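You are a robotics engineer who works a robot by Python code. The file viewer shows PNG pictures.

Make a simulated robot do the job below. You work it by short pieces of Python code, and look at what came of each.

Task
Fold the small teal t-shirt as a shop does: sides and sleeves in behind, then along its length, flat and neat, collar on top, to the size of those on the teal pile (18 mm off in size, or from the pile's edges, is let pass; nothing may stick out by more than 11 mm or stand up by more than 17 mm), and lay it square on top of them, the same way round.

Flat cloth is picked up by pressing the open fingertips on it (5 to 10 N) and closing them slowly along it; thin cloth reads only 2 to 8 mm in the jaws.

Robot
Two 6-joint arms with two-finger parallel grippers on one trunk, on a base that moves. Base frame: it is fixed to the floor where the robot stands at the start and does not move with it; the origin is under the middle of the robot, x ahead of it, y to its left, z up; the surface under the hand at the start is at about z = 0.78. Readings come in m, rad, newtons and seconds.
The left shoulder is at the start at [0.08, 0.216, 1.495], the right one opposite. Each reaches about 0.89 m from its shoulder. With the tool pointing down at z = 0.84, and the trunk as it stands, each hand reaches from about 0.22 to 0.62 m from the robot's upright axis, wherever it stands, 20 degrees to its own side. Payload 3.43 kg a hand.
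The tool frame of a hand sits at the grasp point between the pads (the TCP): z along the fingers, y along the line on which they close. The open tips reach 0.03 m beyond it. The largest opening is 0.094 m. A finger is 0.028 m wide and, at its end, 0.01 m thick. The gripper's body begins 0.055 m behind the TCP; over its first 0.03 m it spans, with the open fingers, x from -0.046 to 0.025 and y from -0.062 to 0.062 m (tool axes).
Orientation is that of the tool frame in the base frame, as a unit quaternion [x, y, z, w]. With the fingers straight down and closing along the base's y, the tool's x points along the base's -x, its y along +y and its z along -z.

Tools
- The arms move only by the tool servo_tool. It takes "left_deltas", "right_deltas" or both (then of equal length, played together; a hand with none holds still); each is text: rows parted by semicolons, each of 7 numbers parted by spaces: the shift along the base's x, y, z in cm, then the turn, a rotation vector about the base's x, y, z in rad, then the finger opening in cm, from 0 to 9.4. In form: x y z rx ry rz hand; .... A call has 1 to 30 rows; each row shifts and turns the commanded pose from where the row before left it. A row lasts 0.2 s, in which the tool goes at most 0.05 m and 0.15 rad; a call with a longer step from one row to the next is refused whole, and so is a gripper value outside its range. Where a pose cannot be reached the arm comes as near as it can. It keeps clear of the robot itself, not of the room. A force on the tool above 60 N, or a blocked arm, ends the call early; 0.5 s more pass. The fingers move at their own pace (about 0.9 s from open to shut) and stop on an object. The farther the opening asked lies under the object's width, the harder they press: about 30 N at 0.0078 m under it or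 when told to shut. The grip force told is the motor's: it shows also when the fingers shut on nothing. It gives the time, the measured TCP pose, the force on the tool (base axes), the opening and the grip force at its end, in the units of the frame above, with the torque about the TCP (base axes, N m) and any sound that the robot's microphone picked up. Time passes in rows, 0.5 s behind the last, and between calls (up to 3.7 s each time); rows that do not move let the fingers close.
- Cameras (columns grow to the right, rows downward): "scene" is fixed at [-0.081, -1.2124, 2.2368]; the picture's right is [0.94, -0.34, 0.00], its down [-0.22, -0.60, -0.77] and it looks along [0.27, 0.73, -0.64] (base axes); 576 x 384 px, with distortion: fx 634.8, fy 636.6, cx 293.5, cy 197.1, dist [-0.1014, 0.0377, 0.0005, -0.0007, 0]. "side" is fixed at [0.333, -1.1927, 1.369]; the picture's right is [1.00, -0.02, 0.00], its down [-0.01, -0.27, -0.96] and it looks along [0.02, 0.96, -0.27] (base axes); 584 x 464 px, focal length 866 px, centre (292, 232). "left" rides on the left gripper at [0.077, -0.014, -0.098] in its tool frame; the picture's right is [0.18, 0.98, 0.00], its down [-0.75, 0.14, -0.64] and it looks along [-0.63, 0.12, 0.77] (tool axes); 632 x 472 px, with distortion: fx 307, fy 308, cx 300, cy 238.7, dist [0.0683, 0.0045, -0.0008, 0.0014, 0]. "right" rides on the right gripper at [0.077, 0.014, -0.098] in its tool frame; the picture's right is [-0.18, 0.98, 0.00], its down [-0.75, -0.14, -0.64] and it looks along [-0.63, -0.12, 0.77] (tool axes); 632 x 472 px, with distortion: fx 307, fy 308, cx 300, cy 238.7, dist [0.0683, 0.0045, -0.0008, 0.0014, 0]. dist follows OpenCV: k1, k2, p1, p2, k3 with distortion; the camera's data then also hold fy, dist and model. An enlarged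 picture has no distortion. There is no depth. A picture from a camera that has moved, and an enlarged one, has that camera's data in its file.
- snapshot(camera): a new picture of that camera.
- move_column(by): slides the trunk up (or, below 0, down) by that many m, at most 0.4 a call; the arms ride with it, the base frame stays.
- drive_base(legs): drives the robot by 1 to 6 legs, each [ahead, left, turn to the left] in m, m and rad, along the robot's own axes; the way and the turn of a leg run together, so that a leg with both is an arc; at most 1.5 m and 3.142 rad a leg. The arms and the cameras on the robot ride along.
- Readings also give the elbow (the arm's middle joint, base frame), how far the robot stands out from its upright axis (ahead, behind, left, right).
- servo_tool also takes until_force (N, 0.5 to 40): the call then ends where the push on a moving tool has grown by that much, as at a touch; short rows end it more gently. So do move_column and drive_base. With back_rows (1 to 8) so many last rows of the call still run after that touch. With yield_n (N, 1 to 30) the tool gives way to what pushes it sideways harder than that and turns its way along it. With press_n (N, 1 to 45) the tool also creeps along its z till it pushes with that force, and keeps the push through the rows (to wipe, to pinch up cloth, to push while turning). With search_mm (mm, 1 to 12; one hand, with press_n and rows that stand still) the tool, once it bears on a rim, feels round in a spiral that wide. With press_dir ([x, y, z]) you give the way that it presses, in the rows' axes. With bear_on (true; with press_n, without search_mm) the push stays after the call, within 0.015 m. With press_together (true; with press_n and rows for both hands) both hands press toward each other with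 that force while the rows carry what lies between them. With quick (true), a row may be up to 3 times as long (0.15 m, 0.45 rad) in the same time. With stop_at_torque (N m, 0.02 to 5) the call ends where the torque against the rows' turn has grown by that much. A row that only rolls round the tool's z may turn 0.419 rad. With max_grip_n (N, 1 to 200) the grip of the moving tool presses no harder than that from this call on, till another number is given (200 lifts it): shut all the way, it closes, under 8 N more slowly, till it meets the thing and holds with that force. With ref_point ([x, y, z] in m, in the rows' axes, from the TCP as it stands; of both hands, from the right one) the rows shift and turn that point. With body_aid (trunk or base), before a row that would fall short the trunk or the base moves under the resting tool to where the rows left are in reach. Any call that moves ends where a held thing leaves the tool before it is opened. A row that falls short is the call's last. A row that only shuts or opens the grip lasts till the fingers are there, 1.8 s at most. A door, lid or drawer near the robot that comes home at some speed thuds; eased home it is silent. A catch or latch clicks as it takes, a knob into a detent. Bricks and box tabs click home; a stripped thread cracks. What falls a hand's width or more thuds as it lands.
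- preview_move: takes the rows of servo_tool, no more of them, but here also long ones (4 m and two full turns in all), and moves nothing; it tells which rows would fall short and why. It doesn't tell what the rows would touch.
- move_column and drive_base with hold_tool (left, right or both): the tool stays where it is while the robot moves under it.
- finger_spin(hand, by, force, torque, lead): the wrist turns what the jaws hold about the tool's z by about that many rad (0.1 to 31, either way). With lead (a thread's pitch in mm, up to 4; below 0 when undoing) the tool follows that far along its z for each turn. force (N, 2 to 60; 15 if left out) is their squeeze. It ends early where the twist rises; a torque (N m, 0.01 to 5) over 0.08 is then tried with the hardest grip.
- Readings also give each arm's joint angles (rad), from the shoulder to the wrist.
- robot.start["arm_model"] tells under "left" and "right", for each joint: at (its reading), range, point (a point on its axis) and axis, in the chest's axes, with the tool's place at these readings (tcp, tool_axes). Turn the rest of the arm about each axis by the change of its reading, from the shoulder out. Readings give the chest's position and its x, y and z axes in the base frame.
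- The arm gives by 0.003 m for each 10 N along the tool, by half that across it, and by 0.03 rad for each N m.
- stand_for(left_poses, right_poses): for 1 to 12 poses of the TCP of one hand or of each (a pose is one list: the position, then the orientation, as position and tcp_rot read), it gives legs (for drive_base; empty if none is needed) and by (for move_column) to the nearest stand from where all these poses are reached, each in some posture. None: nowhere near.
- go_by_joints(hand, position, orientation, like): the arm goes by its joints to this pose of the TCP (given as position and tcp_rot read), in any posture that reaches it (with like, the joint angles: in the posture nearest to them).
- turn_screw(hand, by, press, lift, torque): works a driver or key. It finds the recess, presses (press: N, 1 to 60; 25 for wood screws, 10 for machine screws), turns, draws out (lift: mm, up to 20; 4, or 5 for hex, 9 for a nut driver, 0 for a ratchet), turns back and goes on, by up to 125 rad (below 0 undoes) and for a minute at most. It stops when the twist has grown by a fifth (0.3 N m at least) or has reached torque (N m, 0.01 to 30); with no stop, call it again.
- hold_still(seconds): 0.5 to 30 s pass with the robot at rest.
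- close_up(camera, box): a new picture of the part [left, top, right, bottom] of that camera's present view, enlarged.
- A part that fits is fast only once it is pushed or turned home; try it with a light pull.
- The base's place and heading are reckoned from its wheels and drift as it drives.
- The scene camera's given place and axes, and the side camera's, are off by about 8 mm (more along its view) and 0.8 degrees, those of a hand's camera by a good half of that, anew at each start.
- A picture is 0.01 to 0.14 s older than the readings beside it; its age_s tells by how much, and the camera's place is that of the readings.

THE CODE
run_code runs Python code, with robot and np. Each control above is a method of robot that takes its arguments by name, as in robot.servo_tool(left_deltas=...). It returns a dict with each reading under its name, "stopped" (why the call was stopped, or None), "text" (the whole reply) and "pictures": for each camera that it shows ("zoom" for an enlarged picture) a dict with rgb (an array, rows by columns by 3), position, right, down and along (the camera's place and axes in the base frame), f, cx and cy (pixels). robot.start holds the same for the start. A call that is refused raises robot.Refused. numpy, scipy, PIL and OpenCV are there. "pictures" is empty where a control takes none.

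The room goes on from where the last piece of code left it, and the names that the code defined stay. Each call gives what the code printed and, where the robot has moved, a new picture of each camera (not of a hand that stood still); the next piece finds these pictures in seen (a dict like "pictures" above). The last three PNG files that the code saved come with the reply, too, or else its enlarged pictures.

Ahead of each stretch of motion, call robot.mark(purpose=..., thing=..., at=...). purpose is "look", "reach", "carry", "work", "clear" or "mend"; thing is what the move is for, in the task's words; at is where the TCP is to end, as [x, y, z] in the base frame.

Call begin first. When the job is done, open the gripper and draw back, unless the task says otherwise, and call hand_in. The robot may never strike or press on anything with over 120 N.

Request:
begin()

```text
The code runs in /workdir/runs/start0.
clock: 0.0
left_position: [0.3009, 0.3961, 1.0217]
left_tcp_rot: [-0.001, 1.0, 0.0, 0.0]
left_ft_force: [0.0, 0.0, 0.0]
left_wrist_torque: [0.0, 0.0, 0.0]
left_grip_width: 0.094
left_grasp_force: 0.1
left_joint angles: [0.686, -0.157, 0.0, 2.149, 0.0, -1.991, -0.684]
left_elbow: [0.065, 0.203, 1.131]
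right_position: [0.5385, 0.0714, 1.1072]
right_tcp_rot: [0.0, 1.0, 0.001, 0.001]
right_ft_force: [0.0, 0.0, 0.0]
right_wrist_torque: [0.0, 0.0, 0.0]
right_grip_width: 0.094
right_grasp_force: 0.0
right_joint angles: [-0.559, 0.6, 0.0, 1.391, 0.0, -1.99, 0.559]
right_elbow: [0.2791, -0.091, 1.217]
trunk travel left (down, up): [-0.826, 0.014]
robot x, y, heading: [-0.0023, -0.0004, -0.001]
stands out: [0.59, 0.33, 0.46, 0.31]
chest position: [0.0003, 0.0001, 1.4945]
chest axes: [[1.0, 0.0, -0.0002], [0.0, 1.0, -0.0001], [0.0002, 0.0001, 1.0]]
at 0 s; pictures: scene, right, left, side
```

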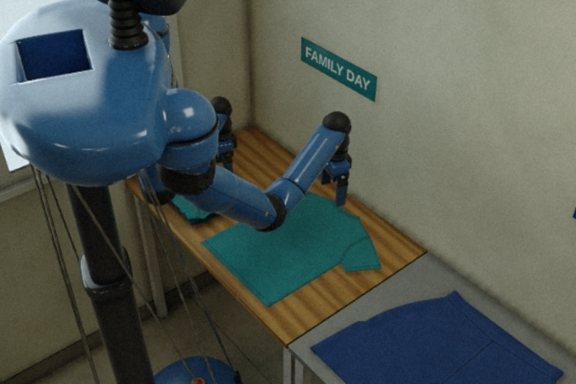

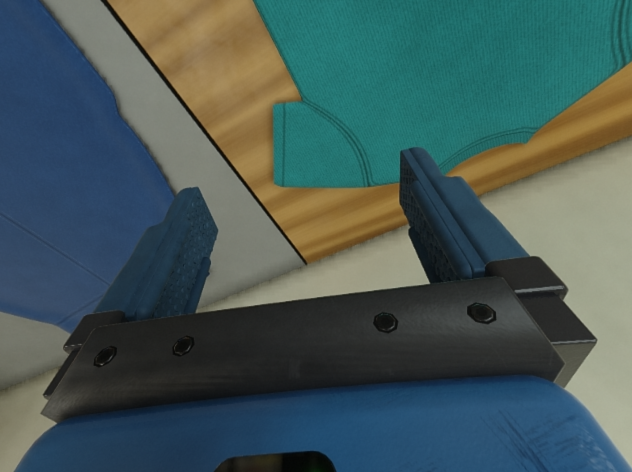

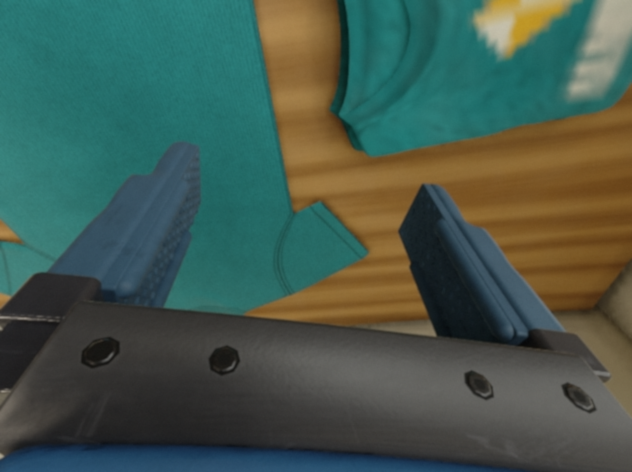

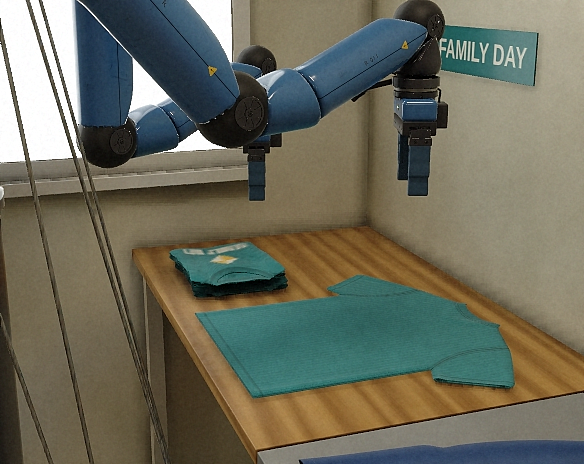

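```python
import numpy as np, cv2, json
from PIL import Image
S=robot.start
print(S.keys())
for k,p in S['pictures'].items():
    print(k,{a:(b if a!='rgb' else b.shape) for a,b in p.items()})
print(S['arm_model'])
r=robot.close_up(camera='side',box=[150,220,330,320]); print(r['text']); print({a:(b if a!='rgb' else b.shape) for a,b in r['pictures']['zoom'].items()})
r2=robot.close_up(camera='side',box=[170,240,540,420])
r3=robot.close_up(camera='scene',box=[140,150,420,340])
```

```text
dict_keys(['stopped', 'text', 'clock', 'left_position', 'left_tcp_rot', 'left_ft_force', 'left_wrist_torque', 'left_grip_width', 'left_grasp_force', 'left_joint angles', 'left_elbow', 'right_position', 'right_tcp_rot', 'right_ft_force', 'right_wrist_torque', 'right_grip_width', 'right_grasp_force', 'right_joint angles', 'right_elbow', 'trunk travel left (down, up)', 'robot x, y, heading', 'stands out', 'chest position', 'chest axes', 'pictures', 'arm_model'])
scene {'position': array([-0.081 , -1.2124,  2.2368]), 'right': array([ 0.9392, -0.3434,  0.    ]), 'down': array([-0.2182, -0.5968, -0.7721]), 'along': array([ 0.2652,  0.7252, -0.6355]), 'f': 634.8, 'cx': 293.5, 'cy': 197.1, 'fy': 636.6, 'dist': array([-0.1014,  0.0377,  0.0005, -0.0007,  0.    ]), 'model': 'radial', 'age_s': 0.041, 'rgb': (384, 576, 3)}
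right {'position': array([0.4609, 0.085 , 1.2053]), 'right': array([0.1853, 0.9827, 0.0023]), 'down': array([ 0.7522, -0.1433,  0.6431]), 'along': array([ 0.6324, -0.1175, -0.7657]), 'f': 307.0, 'cx': 300.0, 'cy': 238.7, 'fy': 308.0, 'dist': array([ 0.0683,  0.0045, -0.0008,  0.0014,  0.    ]), 'model': 'radial', 'age_s': 0.024, 'rgb': (472, 632, 3)}
left {'position': array([0.2258, 0.3815, 1.1182]), 'right': array([-1.846e-01,  9.828e-01,  2.000e-04]), 'down': array([0.7528, 0.1414, 0.6429]), 'along': array([ 0.6317,  0.1188, -0.766 ]), 'f': 307.0, 'cx': 300.0, 'cy': 238.7, 'fy': 308.0, 'dist': array([ 0.0683,  0.0045, -0.0008,  0.0014,  0.    ]), 'model': 'radial', 'age_s': 0.038, 'rgb': (472, 632, 3)}
side {'position': array([ 0.333 , -1.1927,  1.369 ]), 'right': array([ 0.9998, -0.0213,  0.    ]), 'down': array([-0.0058, -0.2746, -0.9615]), 'along': array([ 0.0205,  0.9613, -0.2747]), 'f': 865.8, 'cx': 292.0, 'cy': 232.0, 'age_s': 0.095, 'rgb': (464, 584, 3)}
{'left': {'at': [0.68574, -0.15638, 0.0, 2.14867, 0.0007, -1.99212, -0.68347], 'range': [[-1.8675, 1.8675], [-1.15192, 2.16421], [0.0, 0.0], [0.03491, 2.56563], [-2.86234, 2.86234], [-2.00713, 2.00713], [-3.00197, 3.00197]], 'point': [[0.0797, 0.2155, 0.1021], [0.0797, 0.2155, 0.0002], [0.0666, 0.2048, -0.1072], [0.0644, 0.2029, -0.3635], [0.1479, 0.2712, -0.3557], [0.3003, 0.396, -0.2673], [0.3004, 0.396, -0.3373]], 'axis': [[-0.0002, -0.0001, 1.0], [0.6333, -0.7739, 0.0], [0.0, 0.0, 0.0], [0.6333, -0.7739, 0.0], [-0.7061, -0.5778, -0.4093], [0.633, -0.7741, 0.0008], [-0.0007, 0.0004, 1.0]], 'slides': [False, False, False, False, False, False, False], 'tcp': [0.3005, 0.3959, -0.4723], 'tool_axes': [[-1.0, -0.0019, -0.0007], [-0.0019, 1.0, -0.0004], [0.0007, -0.0004, -1.0]]}, 'right': {'at': [-0.55938, 0.60057,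 0.0, 1.39103, 0.00017, -1.98968, 0.5592], 'range': [[-1.8675, 1.8675], [-1.15192, 2.16421], [0.0, 0.0], [0.03491, 2.56563], [-2.86234, 2.86234], [-2.00713, 2.00713], [-3.00197, 3.00197]], 'point': [[0.0797, -0.2158, 0.1021], [0.0797, -0.2158, 0.0002], [0.1318, -0.1832, -0.0895], [0.2792, -0.0909, -0.2779], [0.3707, -0.0336, -0.2701], [0.5377, 0.071, -0.1819], [0.5378, 0.0711, -0.2519]], 'axis': [[0.0002, 0.0001, -1.0], [0.5306, -0.8476, 0.0], [0.0, 0.0, 0.0], [0.5306, -0.8476, 0.0], [0.7736, 0.4843, 0.4086], [0.5307, -0.8475, -0.0002], [0.0017, 0.0013, -1.0]], 'slides': [False, False, False, False, False, False, False], 'tcp': [0.5381, 0.0712, -0.3869], 'tool_axes': [[-1.0, -0.0003, -0.0017], [-0.0003, 1.0, 0.0013], [0.0017, 0.0013, -1.0]]}}
3.24 times; it has an f, cx and cy of its own
{'position': array([ 0.333 , -1.1927,  1.369 ]), 'right': array([ 0.9998, -0.0213,  0.    ]), 'down': array([-0.0058, -0.2746, -0.9615]), 'along': array([ 0.0205,  0.9613, -0.2747]), 'f': 2809.2, 'cx': 460.7, 'cy': 108.7, 'age_s': 0.095, 'rgb': (464, 584, 3)}
at 0 s; pictures: 002_zoom.png, 003_zoom.png, 004_zoom.png
```

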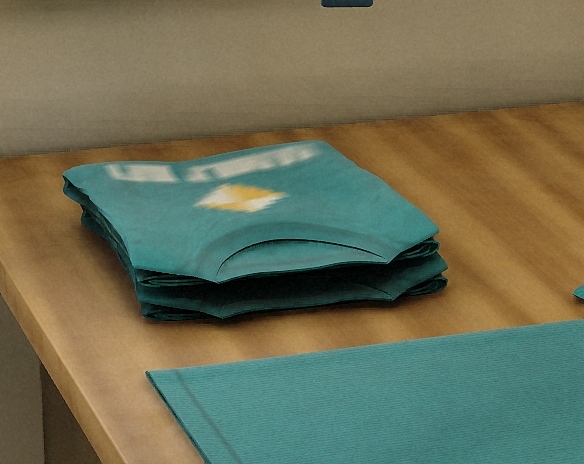

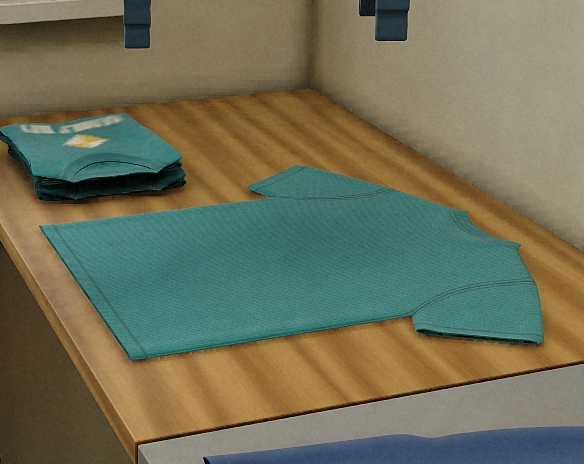

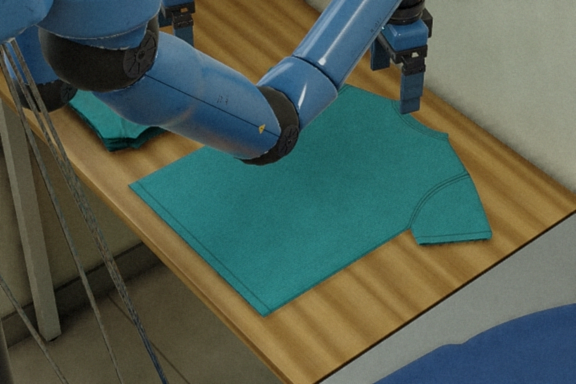

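```python
def proj(p,P):
    P=np.asarray(P,float); d=P-p['position']
    x=d@p['right']; y=d@p['down']; z=d@p['along']
    x=x/z; y=y/z
    if 'dist' in p and p['dist'] is not None:
        k1,k2,p1,p2,k3=p['dist']; r2=x*x+y*y
        f=1+k1*r2+k2*r2*r2+k3*r2**3
        x,y=x*f+2*p1*x*y+p2*(r2+2*x*x), y*f+p1*(r2+2*y*y)+2*p2*x*y
    u=p['cx']+p['f']*x; v=p['cy']+p.get('fy',p['f'])*y
    u=np.where(z>0.01,u,-1e4)
    return np.stack([u,v],-1)
def ray(p,uv):
    K=np.array([[p['f'],0,p['cx']],[0,p.get('fy',p['f']),p['cy']],[0,0,1]])
    D=np.array(p['dist']) if 'dist' in p else np.zeros(5)
    n=cv2.undistortPoints(np.array([[uv]],float),K,D)[0,0]
    d=n[0]*p['right']+n[1]*p['down']+p['along']
    return d/np.linalg.norm(d)
def unp(p,uv,z=0.78):
    d=ray(p,uv); t=(z-p['position'][2])/d[2]
    return p['position']+t*d
def tri(obs):
    A=np.zeros((3,3));b=np.zeros(3)
    for p,uv in obs:
        d=ray(p,uv);M=np.eye(3)-np.outer(d,d);A+=M;b+=M@p['position']
    X=np.linalg.solve(A,b)
    return X,[float(np.linalg.norm(np.cross(X-p['position'],ray(p,uv)))) for p,uv in obs]
def ortho(p,z=0.78,xr=(0.1,0.85),yr=(-0.35,0.75),s=1000,grid=0.05):
    # image: up = +x, left = +y
    H=int(round((xr[1]-xr[0])*s));W=int(round((yr[1]-yr[0])*s))
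    xs=xr[1]-np.arange(H)/s; ys=yr[1]-np.arange(W)/s
    X,Y=np.meshgrid(xs,ys,indexing='ij')
    uv=proj(p,np.stack([X,Y,np.full_like(X,z)],-1)).astype(np.float32)
    im=cv2.remap(np.ascontiguousarray(p['rgb']),uv[...,0],uv[...,1],cv2.INTER_CUBIC)
    if grid:
        o=im.copy()
        for x in np.arange(np.ceil(xr[0]/grid-1e-6)*grid,xr[1],grid):
            r=int(round((xr[1]-x)*s)); cv2.line(o,(0,r),(W,r),(255,255,255),1)
        for y in np.arange(np.ceil(yr[0]/grid-1e-6)*grid,yr[1],grid):
            c=int(round((yr[1]-y)*s)); cv2.line(o,(c,0),(c,H),(255,255,255),1)
        im=cv2.addWeighted(im,0.75,o,0.25,0)
        for x in np.arange(np.ceil(xr[0]/grid-1e-6)*grid,xr[1],grid):
            r=int(round((xr[1]-x)*s)); cv2.putText(im,'%.2f'%x,(0,r),0,0.4,(255,255,0),1)
        for y in np.arange(np.ceil(yr[0]/grid-1e-6)*grid,yr[1],grid):
            c=int(round((yr[1]-y)*s)); cv2.putText(im,'%.2f'%y,(c-14,12),0,0.4,(255,255,0),1)
    return im
def save(im,n): Image.fromarray(im).save(n)
P0=S['pictures']
zs_pile=r['pictures']['zoom']; zs=r2['pictures']['zoom']; zsc=r3['pictures']['zoom']
save(ortho(zs),'o1.png'); save(ortho(P0['left']),'o2.png'); save(ortho(P0['right']),'o3.png')
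```

```text
at 0 s; pictures: o1.png, o2.png, o3.png
```

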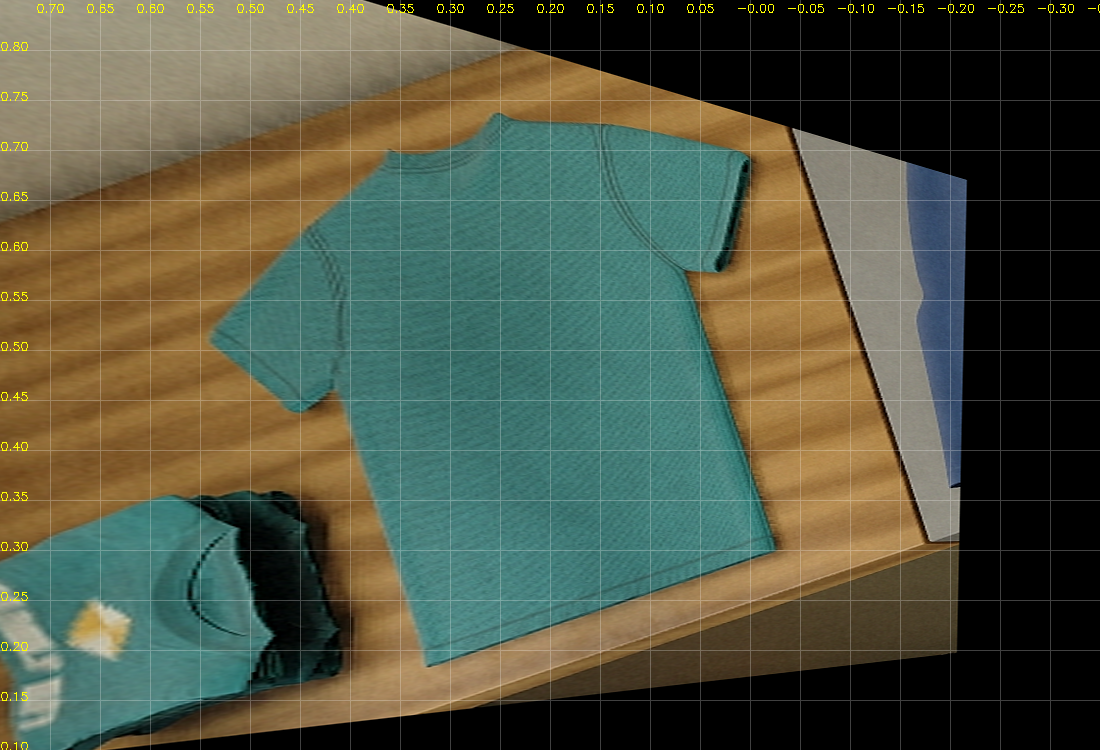

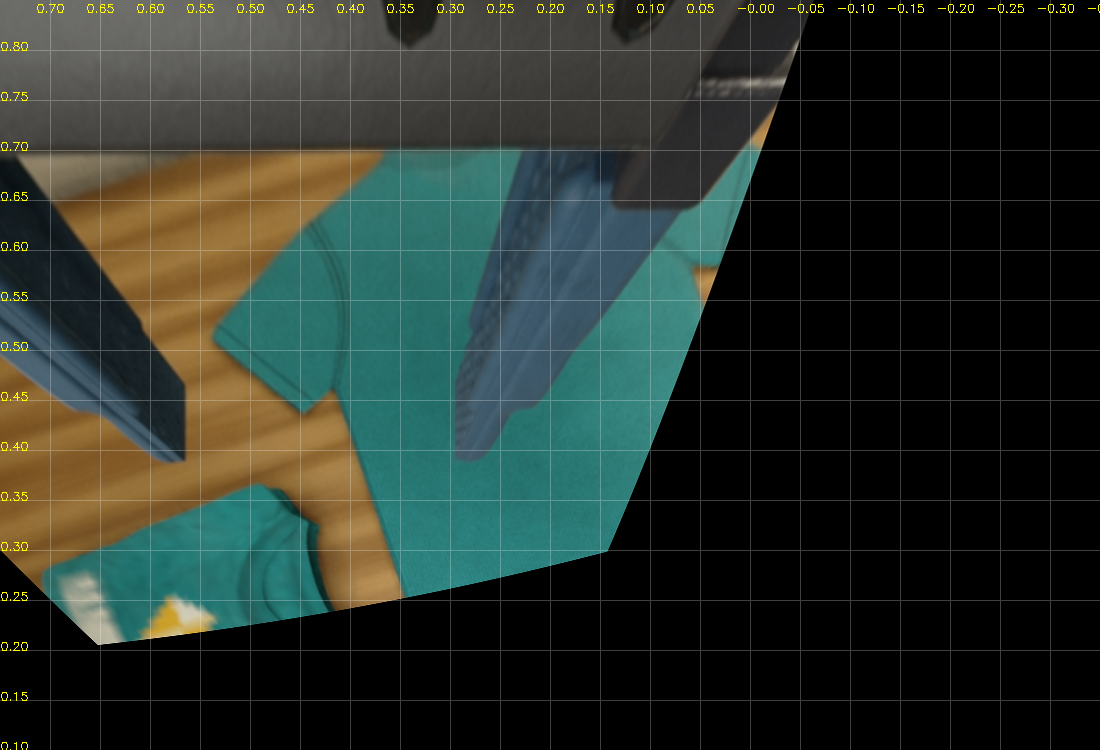

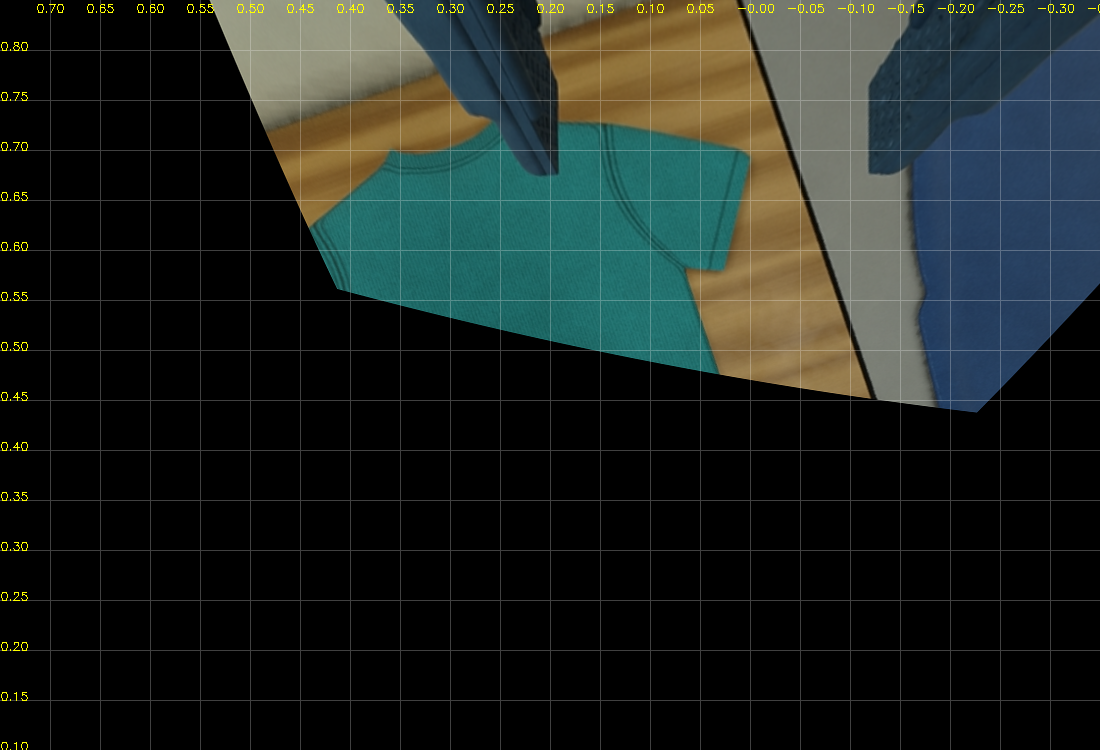

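```python
za=robot.close_up(camera='side',box=[160,228,296,312])['pictures']['zoom']
zb=robot.close_up(camera='left',box=[316,0,632,236])['pictures']['zoom']
zc=robot.close_up(camera='scene',box=[150,170,246,234])['pictures']['zoom']
```

```text
at 0 s; pictures: 005_zoom.png, 006_zoom.png, 007_zoom.png
```

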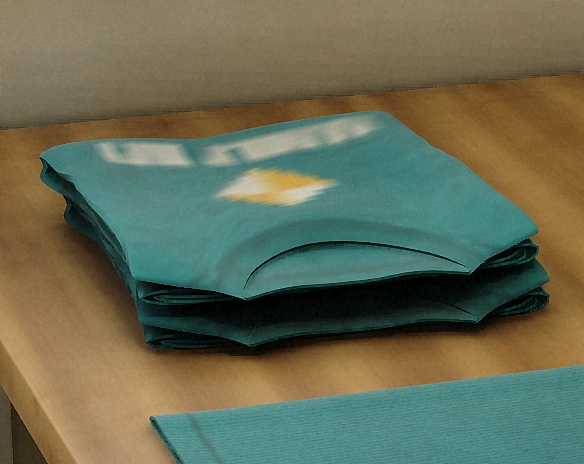

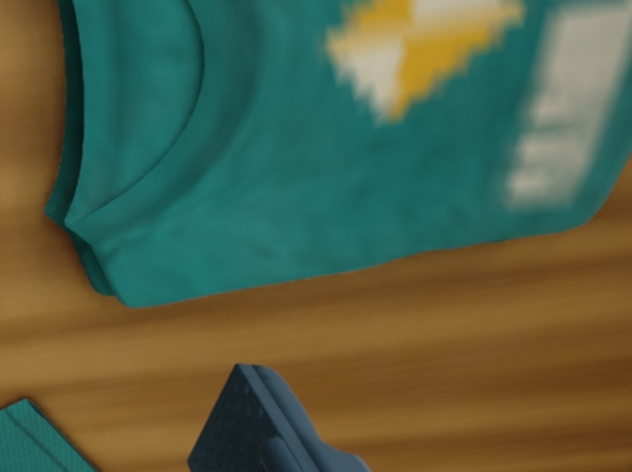

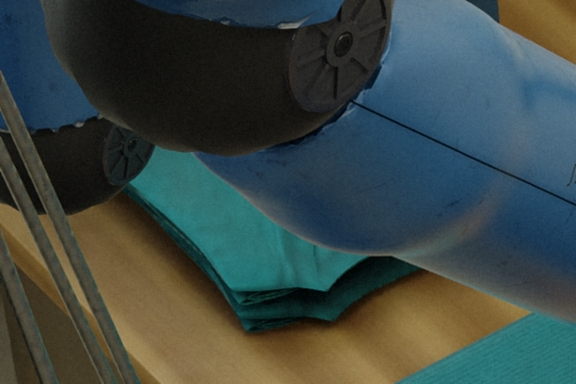

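```python
np.set_printoptions(precision=4,suppress=True)
print('collar tip far (top)',tri([(za,(471,273)),(zb,(66,226))]))
print('collar tip far (low)',tri([(za,(478,321)),(zb,(47,213))]))
print('shoulder far (top)',tri([(za,(537,230)),(zb,(128,305))]))
print('fold far',tri([(za,(385,112)),(zb,(590,222))]))
print('logo corner',tri([(za,(339,183)),(zb,(390,123))]))
print('logo corner2',tri([(za,(289,205)),(zb,(326,45))]))
print('collar tip near',tri([(za,(245,299)),(zc,(328,291))]))
print('collar tip near low',tri([(za,(254,346)),(zc,(335,321))]))
print('shoulder near',tri([(za,(133,279)),(zc,(231,291))]))
print('sleeve corner', tri([(zs,(248,187)),(P0['left'],(321,202))]))
print('sleeve tip', tri([(zs,(301,166)),(P0['left'],(368,253))]))
print('r sleeve corner', tri([(zs,(416,332)),(P0['right'],(274,103))]))
print('r sleeve tip', tri([(zs,(543,343)),(P0['right'],(274,185))]))
print('armpit', tri([(zs,(411,316)),(P0['right'],(302,99))]))
print('hem R', tri([(zs,(132,360)),(zsc,(264,316))]))
print('hem L', tri([(zs,(40,226)),(zsc,(129,186))]))
save(ortho(za,z=0.815,xr=(0.0,0.45),yr=(0.3,0.8),s=1600),'o1.png')
save(ortho(zb,z=0.815,xr=(0.0,0.45),yr=(0.3,0.8),s=1600),'o2.png')
```

```text
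collar tip far (top) (array([0.323 , 0.4399, 0.8041]), [0.0004281359665760538, 0.00042813596657601417])
collar tip far (low) (array([0.3256, 0.4327, 0.7829]), [0.0009708846849874994, 0.0009708846849875846])
shoulder far (top) (array([0.3538, 0.4803, 0.8112]), [0.000866349610386505, 0.0008663496103865654])
fold far (array([0.2755, 0.6814, 0.8099]), [0.0020140933306964574, 0.0020140933306966786])
logo corner (array([0.2554, 0.5652, 0.8081]), [0.0021855764087804204, 0.0021855764087803124])
logo corner2 (array([0.2338, 0.5218, 0.8112]), [0.00131628648408676, 0.0013162864840867386])
collar tip near (array([0.207 , 0.4503, 0.783 ]), [0.01179063240678512, 0.011790632406785318])
collar tip near low (array([0.2099, 0.4508, 0.759 ]), [0.012666517612999454, 0.01266651761299929])
shoulder near (array([0.1534, 0.4642, 0.7882]), [0.012133155249194259, 0.01213315524919432])
sleeve corner (array([0.4383, 0.4493, 0.7809]), [0.00040830742471710573, 0.00040830742471720184])
sleeve tip (array([0.5152, 0.5397, 0.778 ]), [0.00010814517858994702, 0.00010814517859004533])
r sleeve corner (array([0.5787, 0.029 , 0.7796]), [0.00033980750407951204, 0.0003398075040796045])
r sleeve tip (array([0.6959, 0.    , 0.7807]), [6.911156610112154e-05, 6.911156610086478e-05])
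armpit (array([0.5805, 0.0659, 0.7795]), [0.0005856377664374378, 0.0005856377664374543])
hem R (array([0.2924, 0.0173, 0.7538]), [0.00829661951634679, 0.008296619516346698])
hem L (array([0.1704, 0.3648, 0.7574]), [0.01142265086150583, 0.011422650861505757])
at 0 s; pictures: o1.png, o2.png
```

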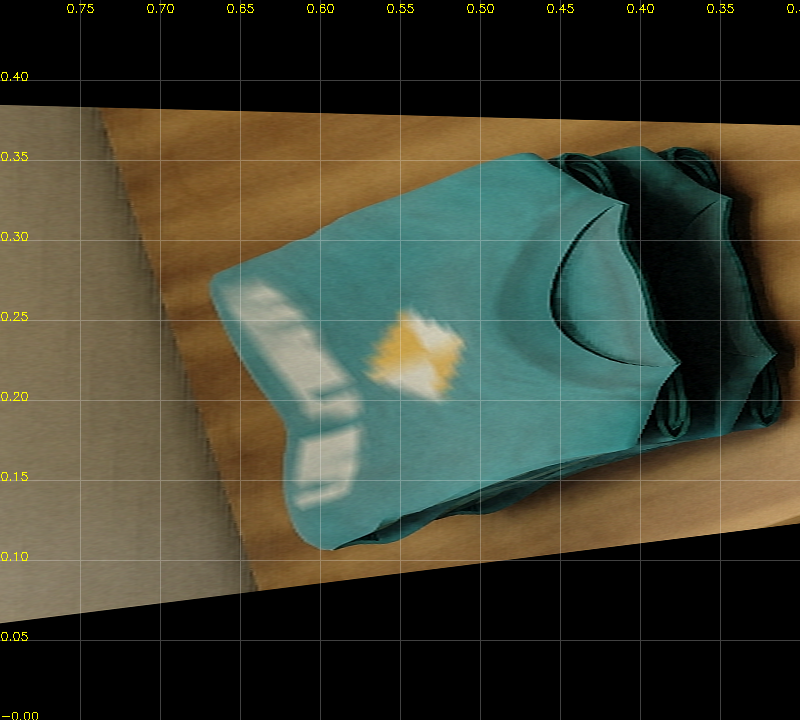

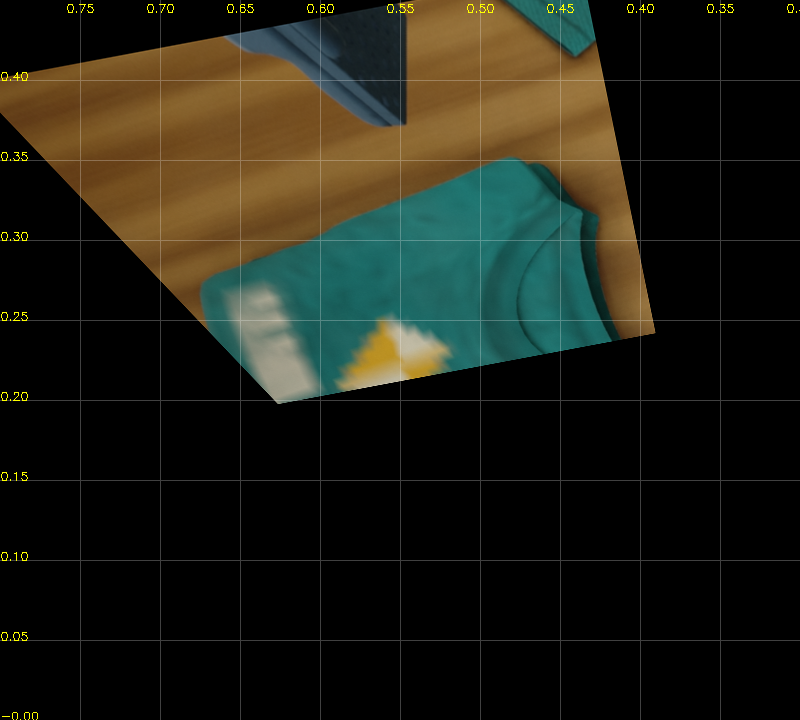

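```python
z1=robot.close_up(camera='scene',box=[0,150,351,384])['pictures']['zoom']
z2=robot.close_up(camera='side',box=[0,180,357,464])['pictures']['zoom']
a=np.radians(18.6); Uh=np.array([np.cos(a),np.sin(a),0]); Vh=np.array([-np.sin(a),np.cos(a),0])
def T(P): P=np.asarray(P); return np.array([P[:2]@Uh[:2],P[:2]@Vh[:2],P[2] if len(P)>2 else 0])
def B(u,v,z=0): return u*Uh+v*Vh+np.array([0,0,z])
for n,uv in dict(tablecorner=(257,451),farleft=(133,250),farwall=(368,226)).items(): print(n,T(unp(P0['side'],uv)))
for n,uv in dict(leg=(55,340)).items(): print(n,T(unp(zsc,uv,0)))
print(proj(P0['scene'],[[0,0,0],[0,0,0.3],[0.25,0,0.2],[0,0,0.8],[0,0,1.4]]))
```

```text
tablecorner [ 0.236  -0.2666  0.78  ]
farleft [0.2377 0.685  0.78  ]
farwall [0.8345 0.6896 0.78  ]
leg [0.241  0.6887 0.    ]
[[202.0966 462.4657]
 [193.5018 419.2666]
 [264.1745 413.3646]
 [175.2204 325.413 ]
 [143.5573 155.0824]]
at 0 s; pictures: 008_zoom.png, 009_zoom.png
```

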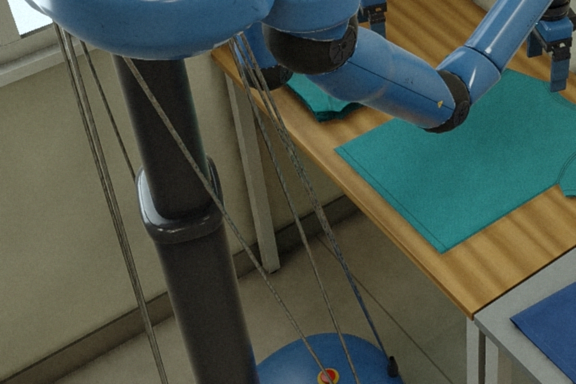

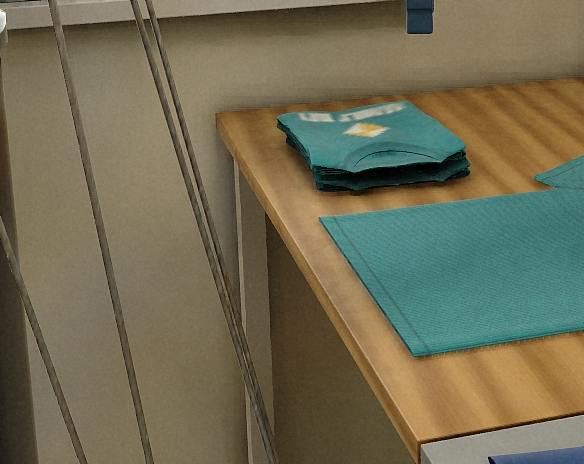

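```python
from scipy.spatial.transform import Rotation as Rot
from scipy.optimize import least_squares
def orthoT(p,z=0.78,ur=(0.2,0.85),vr=(-0.3,0.7),s=1200,grid=0.05,fr=None):
    H=int(round((ur[1]-ur[0])*s));W=int(round((vr[1]-vr[0])*s))
    us=ur[1]-np.arange(H)/s; vs=vr[1]-np.arange(W)/s
    Uu,Vv=np.meshgrid(us,vs,indexing='ij')
    P=Uu[...,None]*Uh+Vv[...,None]*Vh+np.array([0,0,z])
    if fr is not None: P=fr(P)
    uv=proj(p,P).astype(np.float32)
    im=cv2.remap(np.ascontiguousarray(p['rgb']),uv[...,0],uv[...,1],cv2.INTER_CUBIC)
    if grid:
        o=im.copy()
        gu=np.arange(np.ceil(ur[0]/grid-1e-6)*grid,ur[1],grid); gv=np.arange(np.ceil(vr[0]/grid-1e-6)*grid,vr[1],grid)
        for x in gu:
            r=int(round((ur[1]-x)*s)); cv2.line(o,(0,r),(W,r),(255,255,255),1)
        for y in gv:
            c=int(round((vr[1]-y)*s)); cv2.line(o,(c,0),(c,H),(255,255,255),1)
        im=cv2.addWeighted(im,0.75,o,0.25,0)
        for x in gu: cv2.putText(im,'%.2f'%x,(0,int(round((ur[1]-x)*s))),0,0.4,(255,255,0),1)
        for y in gv: cv2.putText(im,'%.2f'%y,(int(round((vr[1]-y)*s))-14,12),0,0.4,(255,255,0),1)
    return im
save(orthoT(zs,vr=(-0.3,0.45),s=1400),'o1.png')
save(orthoT(za,z=0.808,ur=(0.24,0.54),vr=(0.25,0.65),s=2000,grid=0.02),'o2.png')
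save(orthoT(zb,z=0.808,ur=(0.24,0.54),vr=(0.25,0.65),s=2000,grid=0.02),'o3.png')
AM=S['arm_model']
def fk(side,q):
    m=AM[side]; R=np.eye(3); t=np.zeros(3); pts=[]
    for i in range(7):
        p=np.array(m['point'][i]); pts.append(R@p+t)
        ax=np.array(m['axis'][i])
        if np.linalg.norm(ax)<0.5: continue
        Ri=Rot.from_rotvec(ax/np.linalg.norm(ax)*(q[i]-m['at'][i])).as_matrix()
        t=t+R@(p-Ri@p); R=R@Ri
    return R@np.array(m['tcp'])+t, R@np.array(m['tool_axes']).T, np.array(pts)
def ik(side,P,R,q0=None):
    m=AM[side]; idx=[0,1,3,4,5,6]; rg=np.array(m['range'])[idx]
    q0=np.array(m['at'] if q0 is None else q0,float)
    def f(x):
        q=np.zeros(7); q[idx]=x; p,Rr,_=fk(side,q)
        return np.r_[p-P,0.2*Rot.from_matrix(Rr@R.T).as_rotvec()]
    s=least_squares(f,np.clip(q0[idx],rg[:,0]+1e-3,rg[:,1]-1e-3),bounds=(rg[:,0],rg[:,1]),xtol=1e-6,ftol=1e-8)
    q=np.zeros(7); q[idx]=s.x
    return q,float(np.linalg.norm(s.fun))
print(fk('left',AM['left']['at'])[:2])
pv=robot.preview_move(left_deltas='0 0 -5 0 0 0 9.4'); print(pv)
```

```text
(array([ 0.3005,  0.3959, -0.4723]), array([[-1.    , -0.0019,  0.0007],
       [-0.0019,  1.    , -0.0004],
       [-0.0007, -0.0004, -1.    ]]))
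{'stopped': None, 'text': 'every row is in reach', 'every row is in reach': '', 'pictures': {}}
at 0 s; pictures: scene, side, o1.png, o2.png, o3.png
```

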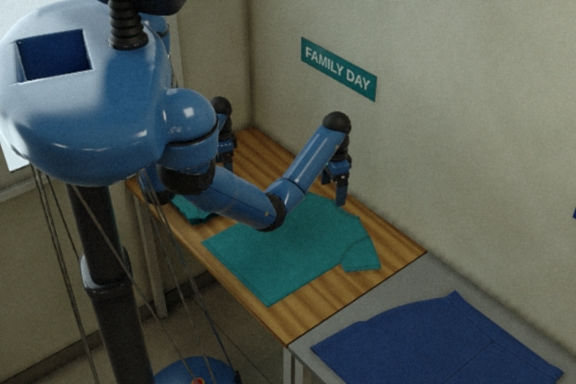

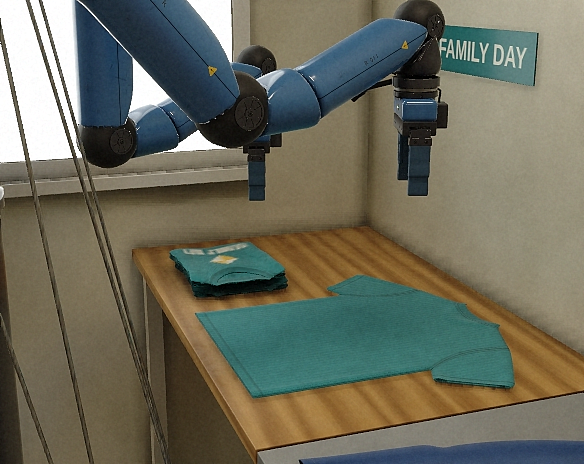

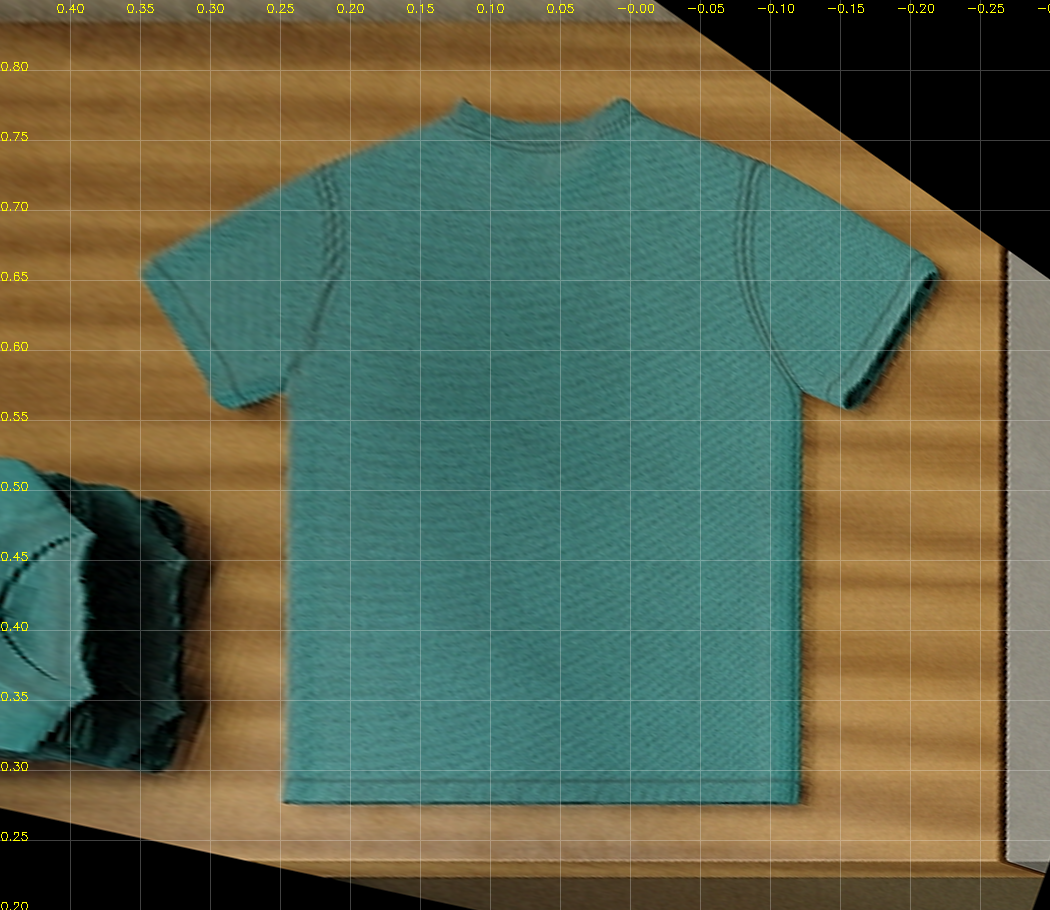

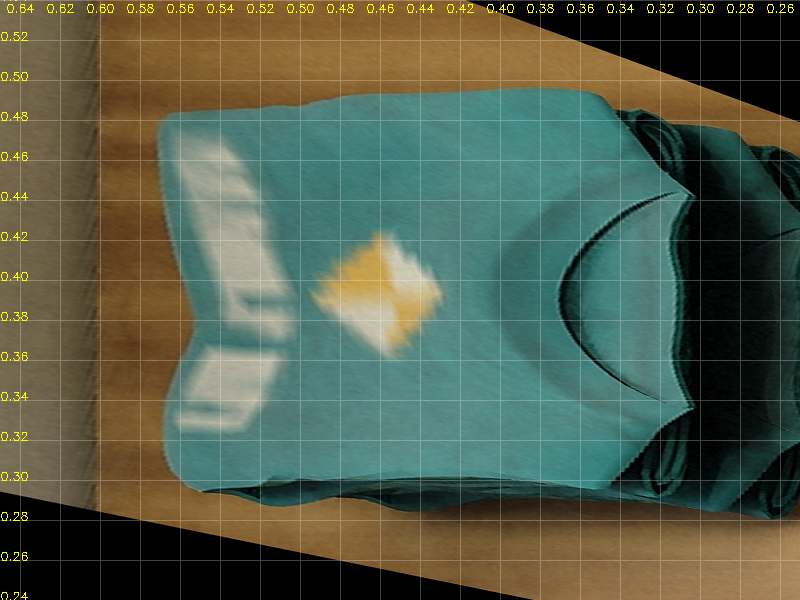

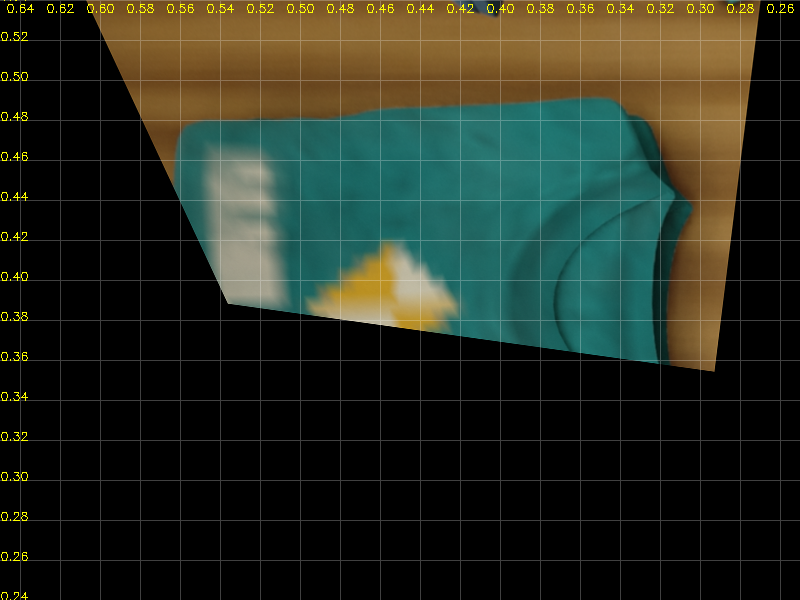

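```python
Rdown=np.diag([-1.,1,-1])
def Rz(t): return Rot.from_rotvec([0,0,t]).as_matrix()
def Rt(yaw=0,leanV=0,leanU=0):
    # tool rotation in TABLE axes; lean: body toward +V / +U (deg)
    return Rot.from_rotvec([-np.radians(leanV),0,0]).as_matrix()@Rot.from_rotvec([0,np.radians(leanU),0]).as_matrix()@Rz(np.radians(yaw))@Rdown
def tcp_of(tip,R): return np.asarray(tip,float)-0.03*R[:,2]
def segd(p1,q1,p2,q2):
    t=np.linspace(0,1,12)[:,None]; A=p1+t*(q1-p1); Bq=p2+t*(q2-p2)
    return np.min(np.linalg.norm(A[:,None]-Bq[None],axis=-1))
def caps(side,q):
    p,R,pts=fk(side,q)
    cam=p+R@np.array([0.077,0,-0.098])
    return [(pts[1],pts[3],0.055),(pts[3],pts[5],0.045),(pts[5],p-0.09*R[:,2],0.045),(p-0.075*R[:,2]-0.04*R[:,1],p-0.075*R[:,2]+0.04*R[:,1],0.035),(cam,cam,0.025),(p-0.05*R[:,2],p+0.02*R[:,2],0.02)]
def evalstand(st,pl,pr,verbose=False):
    ub,vb,h,zc=st; Rb=Rz(np.radians(h)); o=np.array([ub,vb,zc])
    qs={'left':np.array([0,0.4,0,1.3,0,-1.6,0]),'right':np.array([0,0.4,0,1.3,0,-1.6,0])}; err=0; cl=9; mar=9
    for L,Rr in zip(pl,pr):
        for side,(P,R) in (('left',L),('right',Rr)):
            q,e=ik(side,Rb.T@(P-o),Rb.T@R,qs[side]); qs[side]=q; err=max(err,e)
            rg=np.array(AM[side]['range']); m=np.minimum(q-rg[:,0],rg[:,1]-q); m[2]=9; m[3]=min(m[3],q[3]-0.3); mar=min(mar,m.min())
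        c=min(segd(a1,b1,a2,b2)-r1-r2 for a1,b1,r1 in caps('left',qs['left']) for a2,b2,r2 in caps('right',qs['right']))
        cl=min(cl,c)
        if verbose: print(np.round(qs['left'],2),np.round(qs['right'],2),round(c,3),round(err,4))
    return round(err,4),round(cl,3),round(mar,2)
VC=0.062; W=0.0975
def foldpath(u,s_in,sg,n=5,lean=25,leanU=0):
    out=[]; L=s_in-W
    for t in np.linspace(0,1,n):
        th=np.pi*t
        tip=[u,VC+sg*(W+L*np.cos(th)),0.783+0.85*L*np.sin(th)+0.008*t]
        R=Rt(0,-sg*lean*max(0,2*t-1),leanU*np.sin(th))
        out.append((tcp_of(tip,R),R))
    return out
import itertools,time
t0=time.time()
for sg,name in((-1,'right fold'),(1,'left fold')):
    far=foldpath(0.645,0.238,sg,leanU=-12); near=foldpath(0.295,0.14,sg,leanU=-0)
    for farhand,hs,vs in(('left',(-18.6,-35,-50),(0,0.1,0.2,0.3)),('right',(20,35,50),(-0.1,0,0.1))):
        for h in hs:
            for vb in vs:
                best=None
                for zc in (1.30,1.36):
                    e=evalstand((0,vb,h,zc),*((far,near) if farhand=='left' else (near,far)))
                    if e[0]<0.002: print(name,farhand,h,vb,zc,e)
print(time.time()-t0)
```

```text
right fold left -35 0 1.36 (0.0, np.float64(-0.038), np.float64(0.11))
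right fold left -50 0 1.36 (0.0, np.float64(-0.06), np.float64(0.12))
right fold left -50 0.1 1.36 (0.0, np.float64(-0.016), np.float64(0.14))
right fold right 20 0.1 1.3 (0.0, np.float64(-0.072), np.float64(0.01))
right fold right 20 0.1 1.36 (0.0, np.float64(-0.073), np.float64(0.18))
right fold right 35 0 1.36 (0.0, np.float64(-0.034), np.float64(0.14))
right fold right 35 0.1 1.36 (0.0, np.float64(-0.094), np.float64(0.14))
right fold right 50 -0.1 1.36 (0.0, np.float64(0.003), np.float64(0.12))
right fold right 50 0 1.36 (0.0, np.float64(-0.075), np.float64(0.11))
right fold right 50 0.1 1.36 (0.0, np.float64(-0.091), np.float64(0.11))
left fold left -18.6 0 1.3 (0.0, np.float64(-0.085), np.float64(0.02))
left fold left -18.6 0 1.36 (0.0, np.float64(-0.087), np.float64(0.19))
left fold left -35 0 1.36 (0.0, np.float64(-0.08), np.float64(0.14))
left fold left -35 0.1 1.36 (0.0, np.float64(-0.052), np.float64(0.14))
left fold left -50 0 1.36 (0.0, np.float64(-0.083), np.float64(0.11))
left fold left -50 0.1 1.36 (0.0, np.float64(-0.09), np.float64(0.11))
left fold left -50 0.2 1.36 (0.0, np.float64(-0.016), np.float64(0.12))
left fold right 35 0.1 1.36 (0.0, np.float64(-0.026), np.float64(0.1))
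left fold right 50 0 1.36 (0.0, np.float64(0.001), np.float64(0.15))
left fold right 50 0.1 1.36 (0.0, np.float64(-0.053), np.float64(0.12))
7.500237941741943
at 0 s; pictures: none, as the robot has not moved
```

```python
from scipy.optimize import minimize
def foldpath(u,s_in,sg,n=5,lean=25,leanU=0,leanU0=0):
    out=[]; L=s_in-W
    for t in np.linspace(0,1,n):
        th=np.pi*t
        tip=[u,VC+sg*(W+L*np.cos(th)),0.783+0.85*L*np.sin(th)+0.008*t]
        R=Rt(0,-sg*lean*max(0,2*t-1),leanU0+leanU*np.sin(min(th,np.pi/2)))
        out.append((tcp_of(tip,R),R))
    return out
res={}
t0=time.time()
for sg,name in((-1,'right fold'),(1,'left fold')):
  for lean in (0,25):
    far=foldpath(0.645,0.238,sg,n=3,leanU=-15,lean=lean); near=foldpath(0.295,0.14,sg,n=3,lean=lean)
    for farhand,hs,vs in(('left',(-30,-45,-60,-75),(0,0.06,0.12,0.18,0.24,0.3,0.36)),('right',(30,45,60,75),(-0.24,-0.18,-0.12,-0.06,0,0.06))):
        out=[]
        for h in hs:
            for vb in vs:
                for zc in (1.30,1.36):
                    e=evalstand((0,vb,h,zc),*((far,near) if farhand=='left' else (near,far)))
                    if e[0]<0.002: out.append((float(e[1]),float(e[2]),h,vb,zc))
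        print(name,lean,farhand,sorted(out)[::-1][:5])
print(time.time()-t0)
```

```text
right fold 0 left [(0.088, 0.06, -75, 0.3, 1.3), (0.087, 0.03, -60, 0.24, 1.3), (0.079, 0.18, -75, 0.24, 1.36), (0.078, 0.19, -60, 0.18, 1.36), (0.071, 0.15, -45, 0.12, 1.36)]
right fold 0 right [(0.086, 0.15, 45, -0.24, 1.36), (0.079, -0.08, 30, -0.18, 1.36), (0.057, 0.18, 60, -0.24, 1.36), (0.05, 0.15, 45, -0.18, 1.36), (0.047, 0.01, 60, -0.24, 1.3)]
right fold 25 left [(0.066, 0.03, -60, 0.24, 1.3), (0.06, 0.06, -75, 0.3, 1.3), (0.015, 0.19, -60, 0.18, 1.36), (0.015, 0.02, -60, 0.18, 1.3), (0.012, 0.15, -45, 0.12, 1.36)]
right fold 25 right [(0.047, 0.01, 60, -0.24, 1.3), (0.035, 0.16, 75, -0.24, 1.36), (0.034, 0.17, 60, -0.18, 1.36), (0.031, 0.16, 45, -0.12, 1.36), (0.017, 0.09, 30, -0.06, 1.36)]
left fold 0 left [(0.083, 0.15, -45, 0.36, 1.36), (0.078, 0.04, -30, 0.3, 1.36), (0.054, 0.18, -60, 0.36, 1.36), (0.048, 0.15, -45, 0.3, 1.36), (0.045, 0.01, -60, 0.36, 1.3)]
left fold 0 right [(0.09, 0.06, 75, -0.18, 1.3), (0.089, 0.03, 60, -0.12, 1.3), (0.081, 0.19, 75, -0.12, 1.36), (0.08, 0.19, 60, -0.06, 1.36), (0.073, 0.1, 45, 0, 1.36)]
left fold 25 left [(0.045, 0.01, -60, 0.36, 1.3), (0.031, 0.17, -60, 0.3, 1.36), (0.031, 0.16, -75, 0.36, 1.36), (0.028, 0.17, -45, 0.24, 1.36), (0.015, 0.15, -30, 0.18, 1.36)]
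left fold 25 right [(0.069, 0.03, 60, -0.12, 1.3), (0.063, 0.06, 75, -0.18, 1.3), (0.019, 0.02, 60, -0.06, 1.3), (0.018, 0.19, 60, -0.06, 1.36), (0.015, 0.1, 45, 0, 1.36)]
27.85570478439331
at 0 s; pictures: none, as the robot has not moved
```

```python
z3=robot.close_up(camera='scene',box=[0,140,366,384])['pictures']['zoom']
z4=robot.close_up(camera='side',box=[0,0,584,464])['pictures']['zoom']
def plane(p,uv1,uv2):
    n=np.cross(ray(p,uv1),ray(p,uv2)); n/=np.linalg.norm(n); return n,n@p['position']
rs={'a':((60,28),(158,384)),'b':((80,45),(133,175)),'c':((125,60),(325,375)),'d':((243,70),(352,384)),'e':((243,40),(392,360))}
rd={'1':((160,30),(275,460)),'1b':((135,10),(262,430)),'2':((52,0),(147,464)),'3':((0,225),(78,464))}
for k1,v1 in rs.items():
    for k2,v2 in rd.items():
        n1,d1=plane(z1,*v1); n2,d2=plane(z2,*v2)
        out=[]
        for z in (0.3,0.78,1.35):
            out.append(np.linalg.solve(np.array([n1[:2],n2[:2]]),[d1-n1[2]*z,d2-n2[2]*z]).round(2))
        print(k1,k2,out)
for z in (0.2,0.3,0.4): print(z,[unp(z1,uv,z)[:2].round(2) for uv in((257,368),(290,342),(330,333),(370,342),(392,368),(403,383),(328,377))])
```

```text
a 1 [array([-0.62,  3.37]), array([-0.53,  2.63]), array([-0.42,  1.76])]
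a 1b [array([-0.59,  3.01]), array([-0.49,  2.28]), array([-0.38,  1.41])]
a 2 [array([-0.46,  1.78]), array([-0.41,  1.42]), array([-0.34,  0.99])]
a 3 [array([-0.39,  1.06]), array([-0.33,  0.69]), array([-0.26,  0.24])]
b 1 [array([-0.77,  3.94]), array([-0.7 ,  3.28]), array([-0.61,  2.51])]
b 1b [array([-0.67,  3.31]), array([-0.6 ,  2.65]), array([-0.51,  1.86])]
b 2 [array([-0.4 ,  1.57]), array([-0.4,  1.4]), array([-0.4 ,  1.19])]
b 3 [array([-0.27,  0.79]), array([-0.26,  0.52]), array([-0.25,  0.2 ])]
c 1 [array([-2.72, 11.57]), array([-3.14, 12.84]), array([-3.64, 14.34])]
c 1b [array([-1.09,  4.81]), array([-1.22,  4.9 ]), array([-1.38,  5.01])]
c 2 [array([0.04, 0.15]), array([-0.27,  0.98]), array([-0.64,  1.97])]
c 3 [array([ 0.11, -0.12]), array([-0.02, -0.05]), array([-0.17,  0.02])]
d 1 [array([0.08, 0.63]), array([0.03, 0.44]), array([-0.03,  0.23])]
d 1b [array([0.08, 0.6 ]), array([0.03, 0.38]), array([-0.02,  0.11])]
d 2 [array([ 0.1 , -0.03]), array([ 0.04, -0.04]), array([-0.02, -0.05])]
d 3 [array([ 0.1, -0.1]), array([ 0.05, -0.22]), array([-0.01, -0.37])]
e 1 [array([0.19, 0.2 ]), array([0.09, 0.21]), array([-0.02,  0.22])]
e 1b [array([0.19, 0.21]), array([0.1 , 0.15]), array([-0.01,  0.07])]
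e 2 [array([ 0.25, -0.52]), array([ 0.14, -0.34]), array([ 0.  , -0.13])]
e 3 [array([ 0.24, -0.44]), array([ 0.15, -0.45]), array([ 0.03, -0.47])]
0.2 [array([-0.1 ,  0.29]), array([-0.01,  0.33]), array([0.09, 0.33]), array([0.17, 0.27]), array([0.2 , 0.18]), array([0.21, 0.13]), array([0.06, 0.21])]
0.3 [array([-0.09,  0.21]), array([-0.01,  0.26]), array([0.08, 0.25]), array([0.16, 0.19]), array([0.19, 0.11]), array([0.2 , 0.07]), array([0.05, 0.14])]
0.4 [array([-0.09,  0.14]), array([-0.01,  0.18]), array([0.07, 0.17]), array([0.15, 0.12]), array([0.17, 0.04]), array([ 0.19, -0.  ]), array([0.04, 0.07])]
at 0 s; pictures: 012_zoom.png, 013_zoom.png
```

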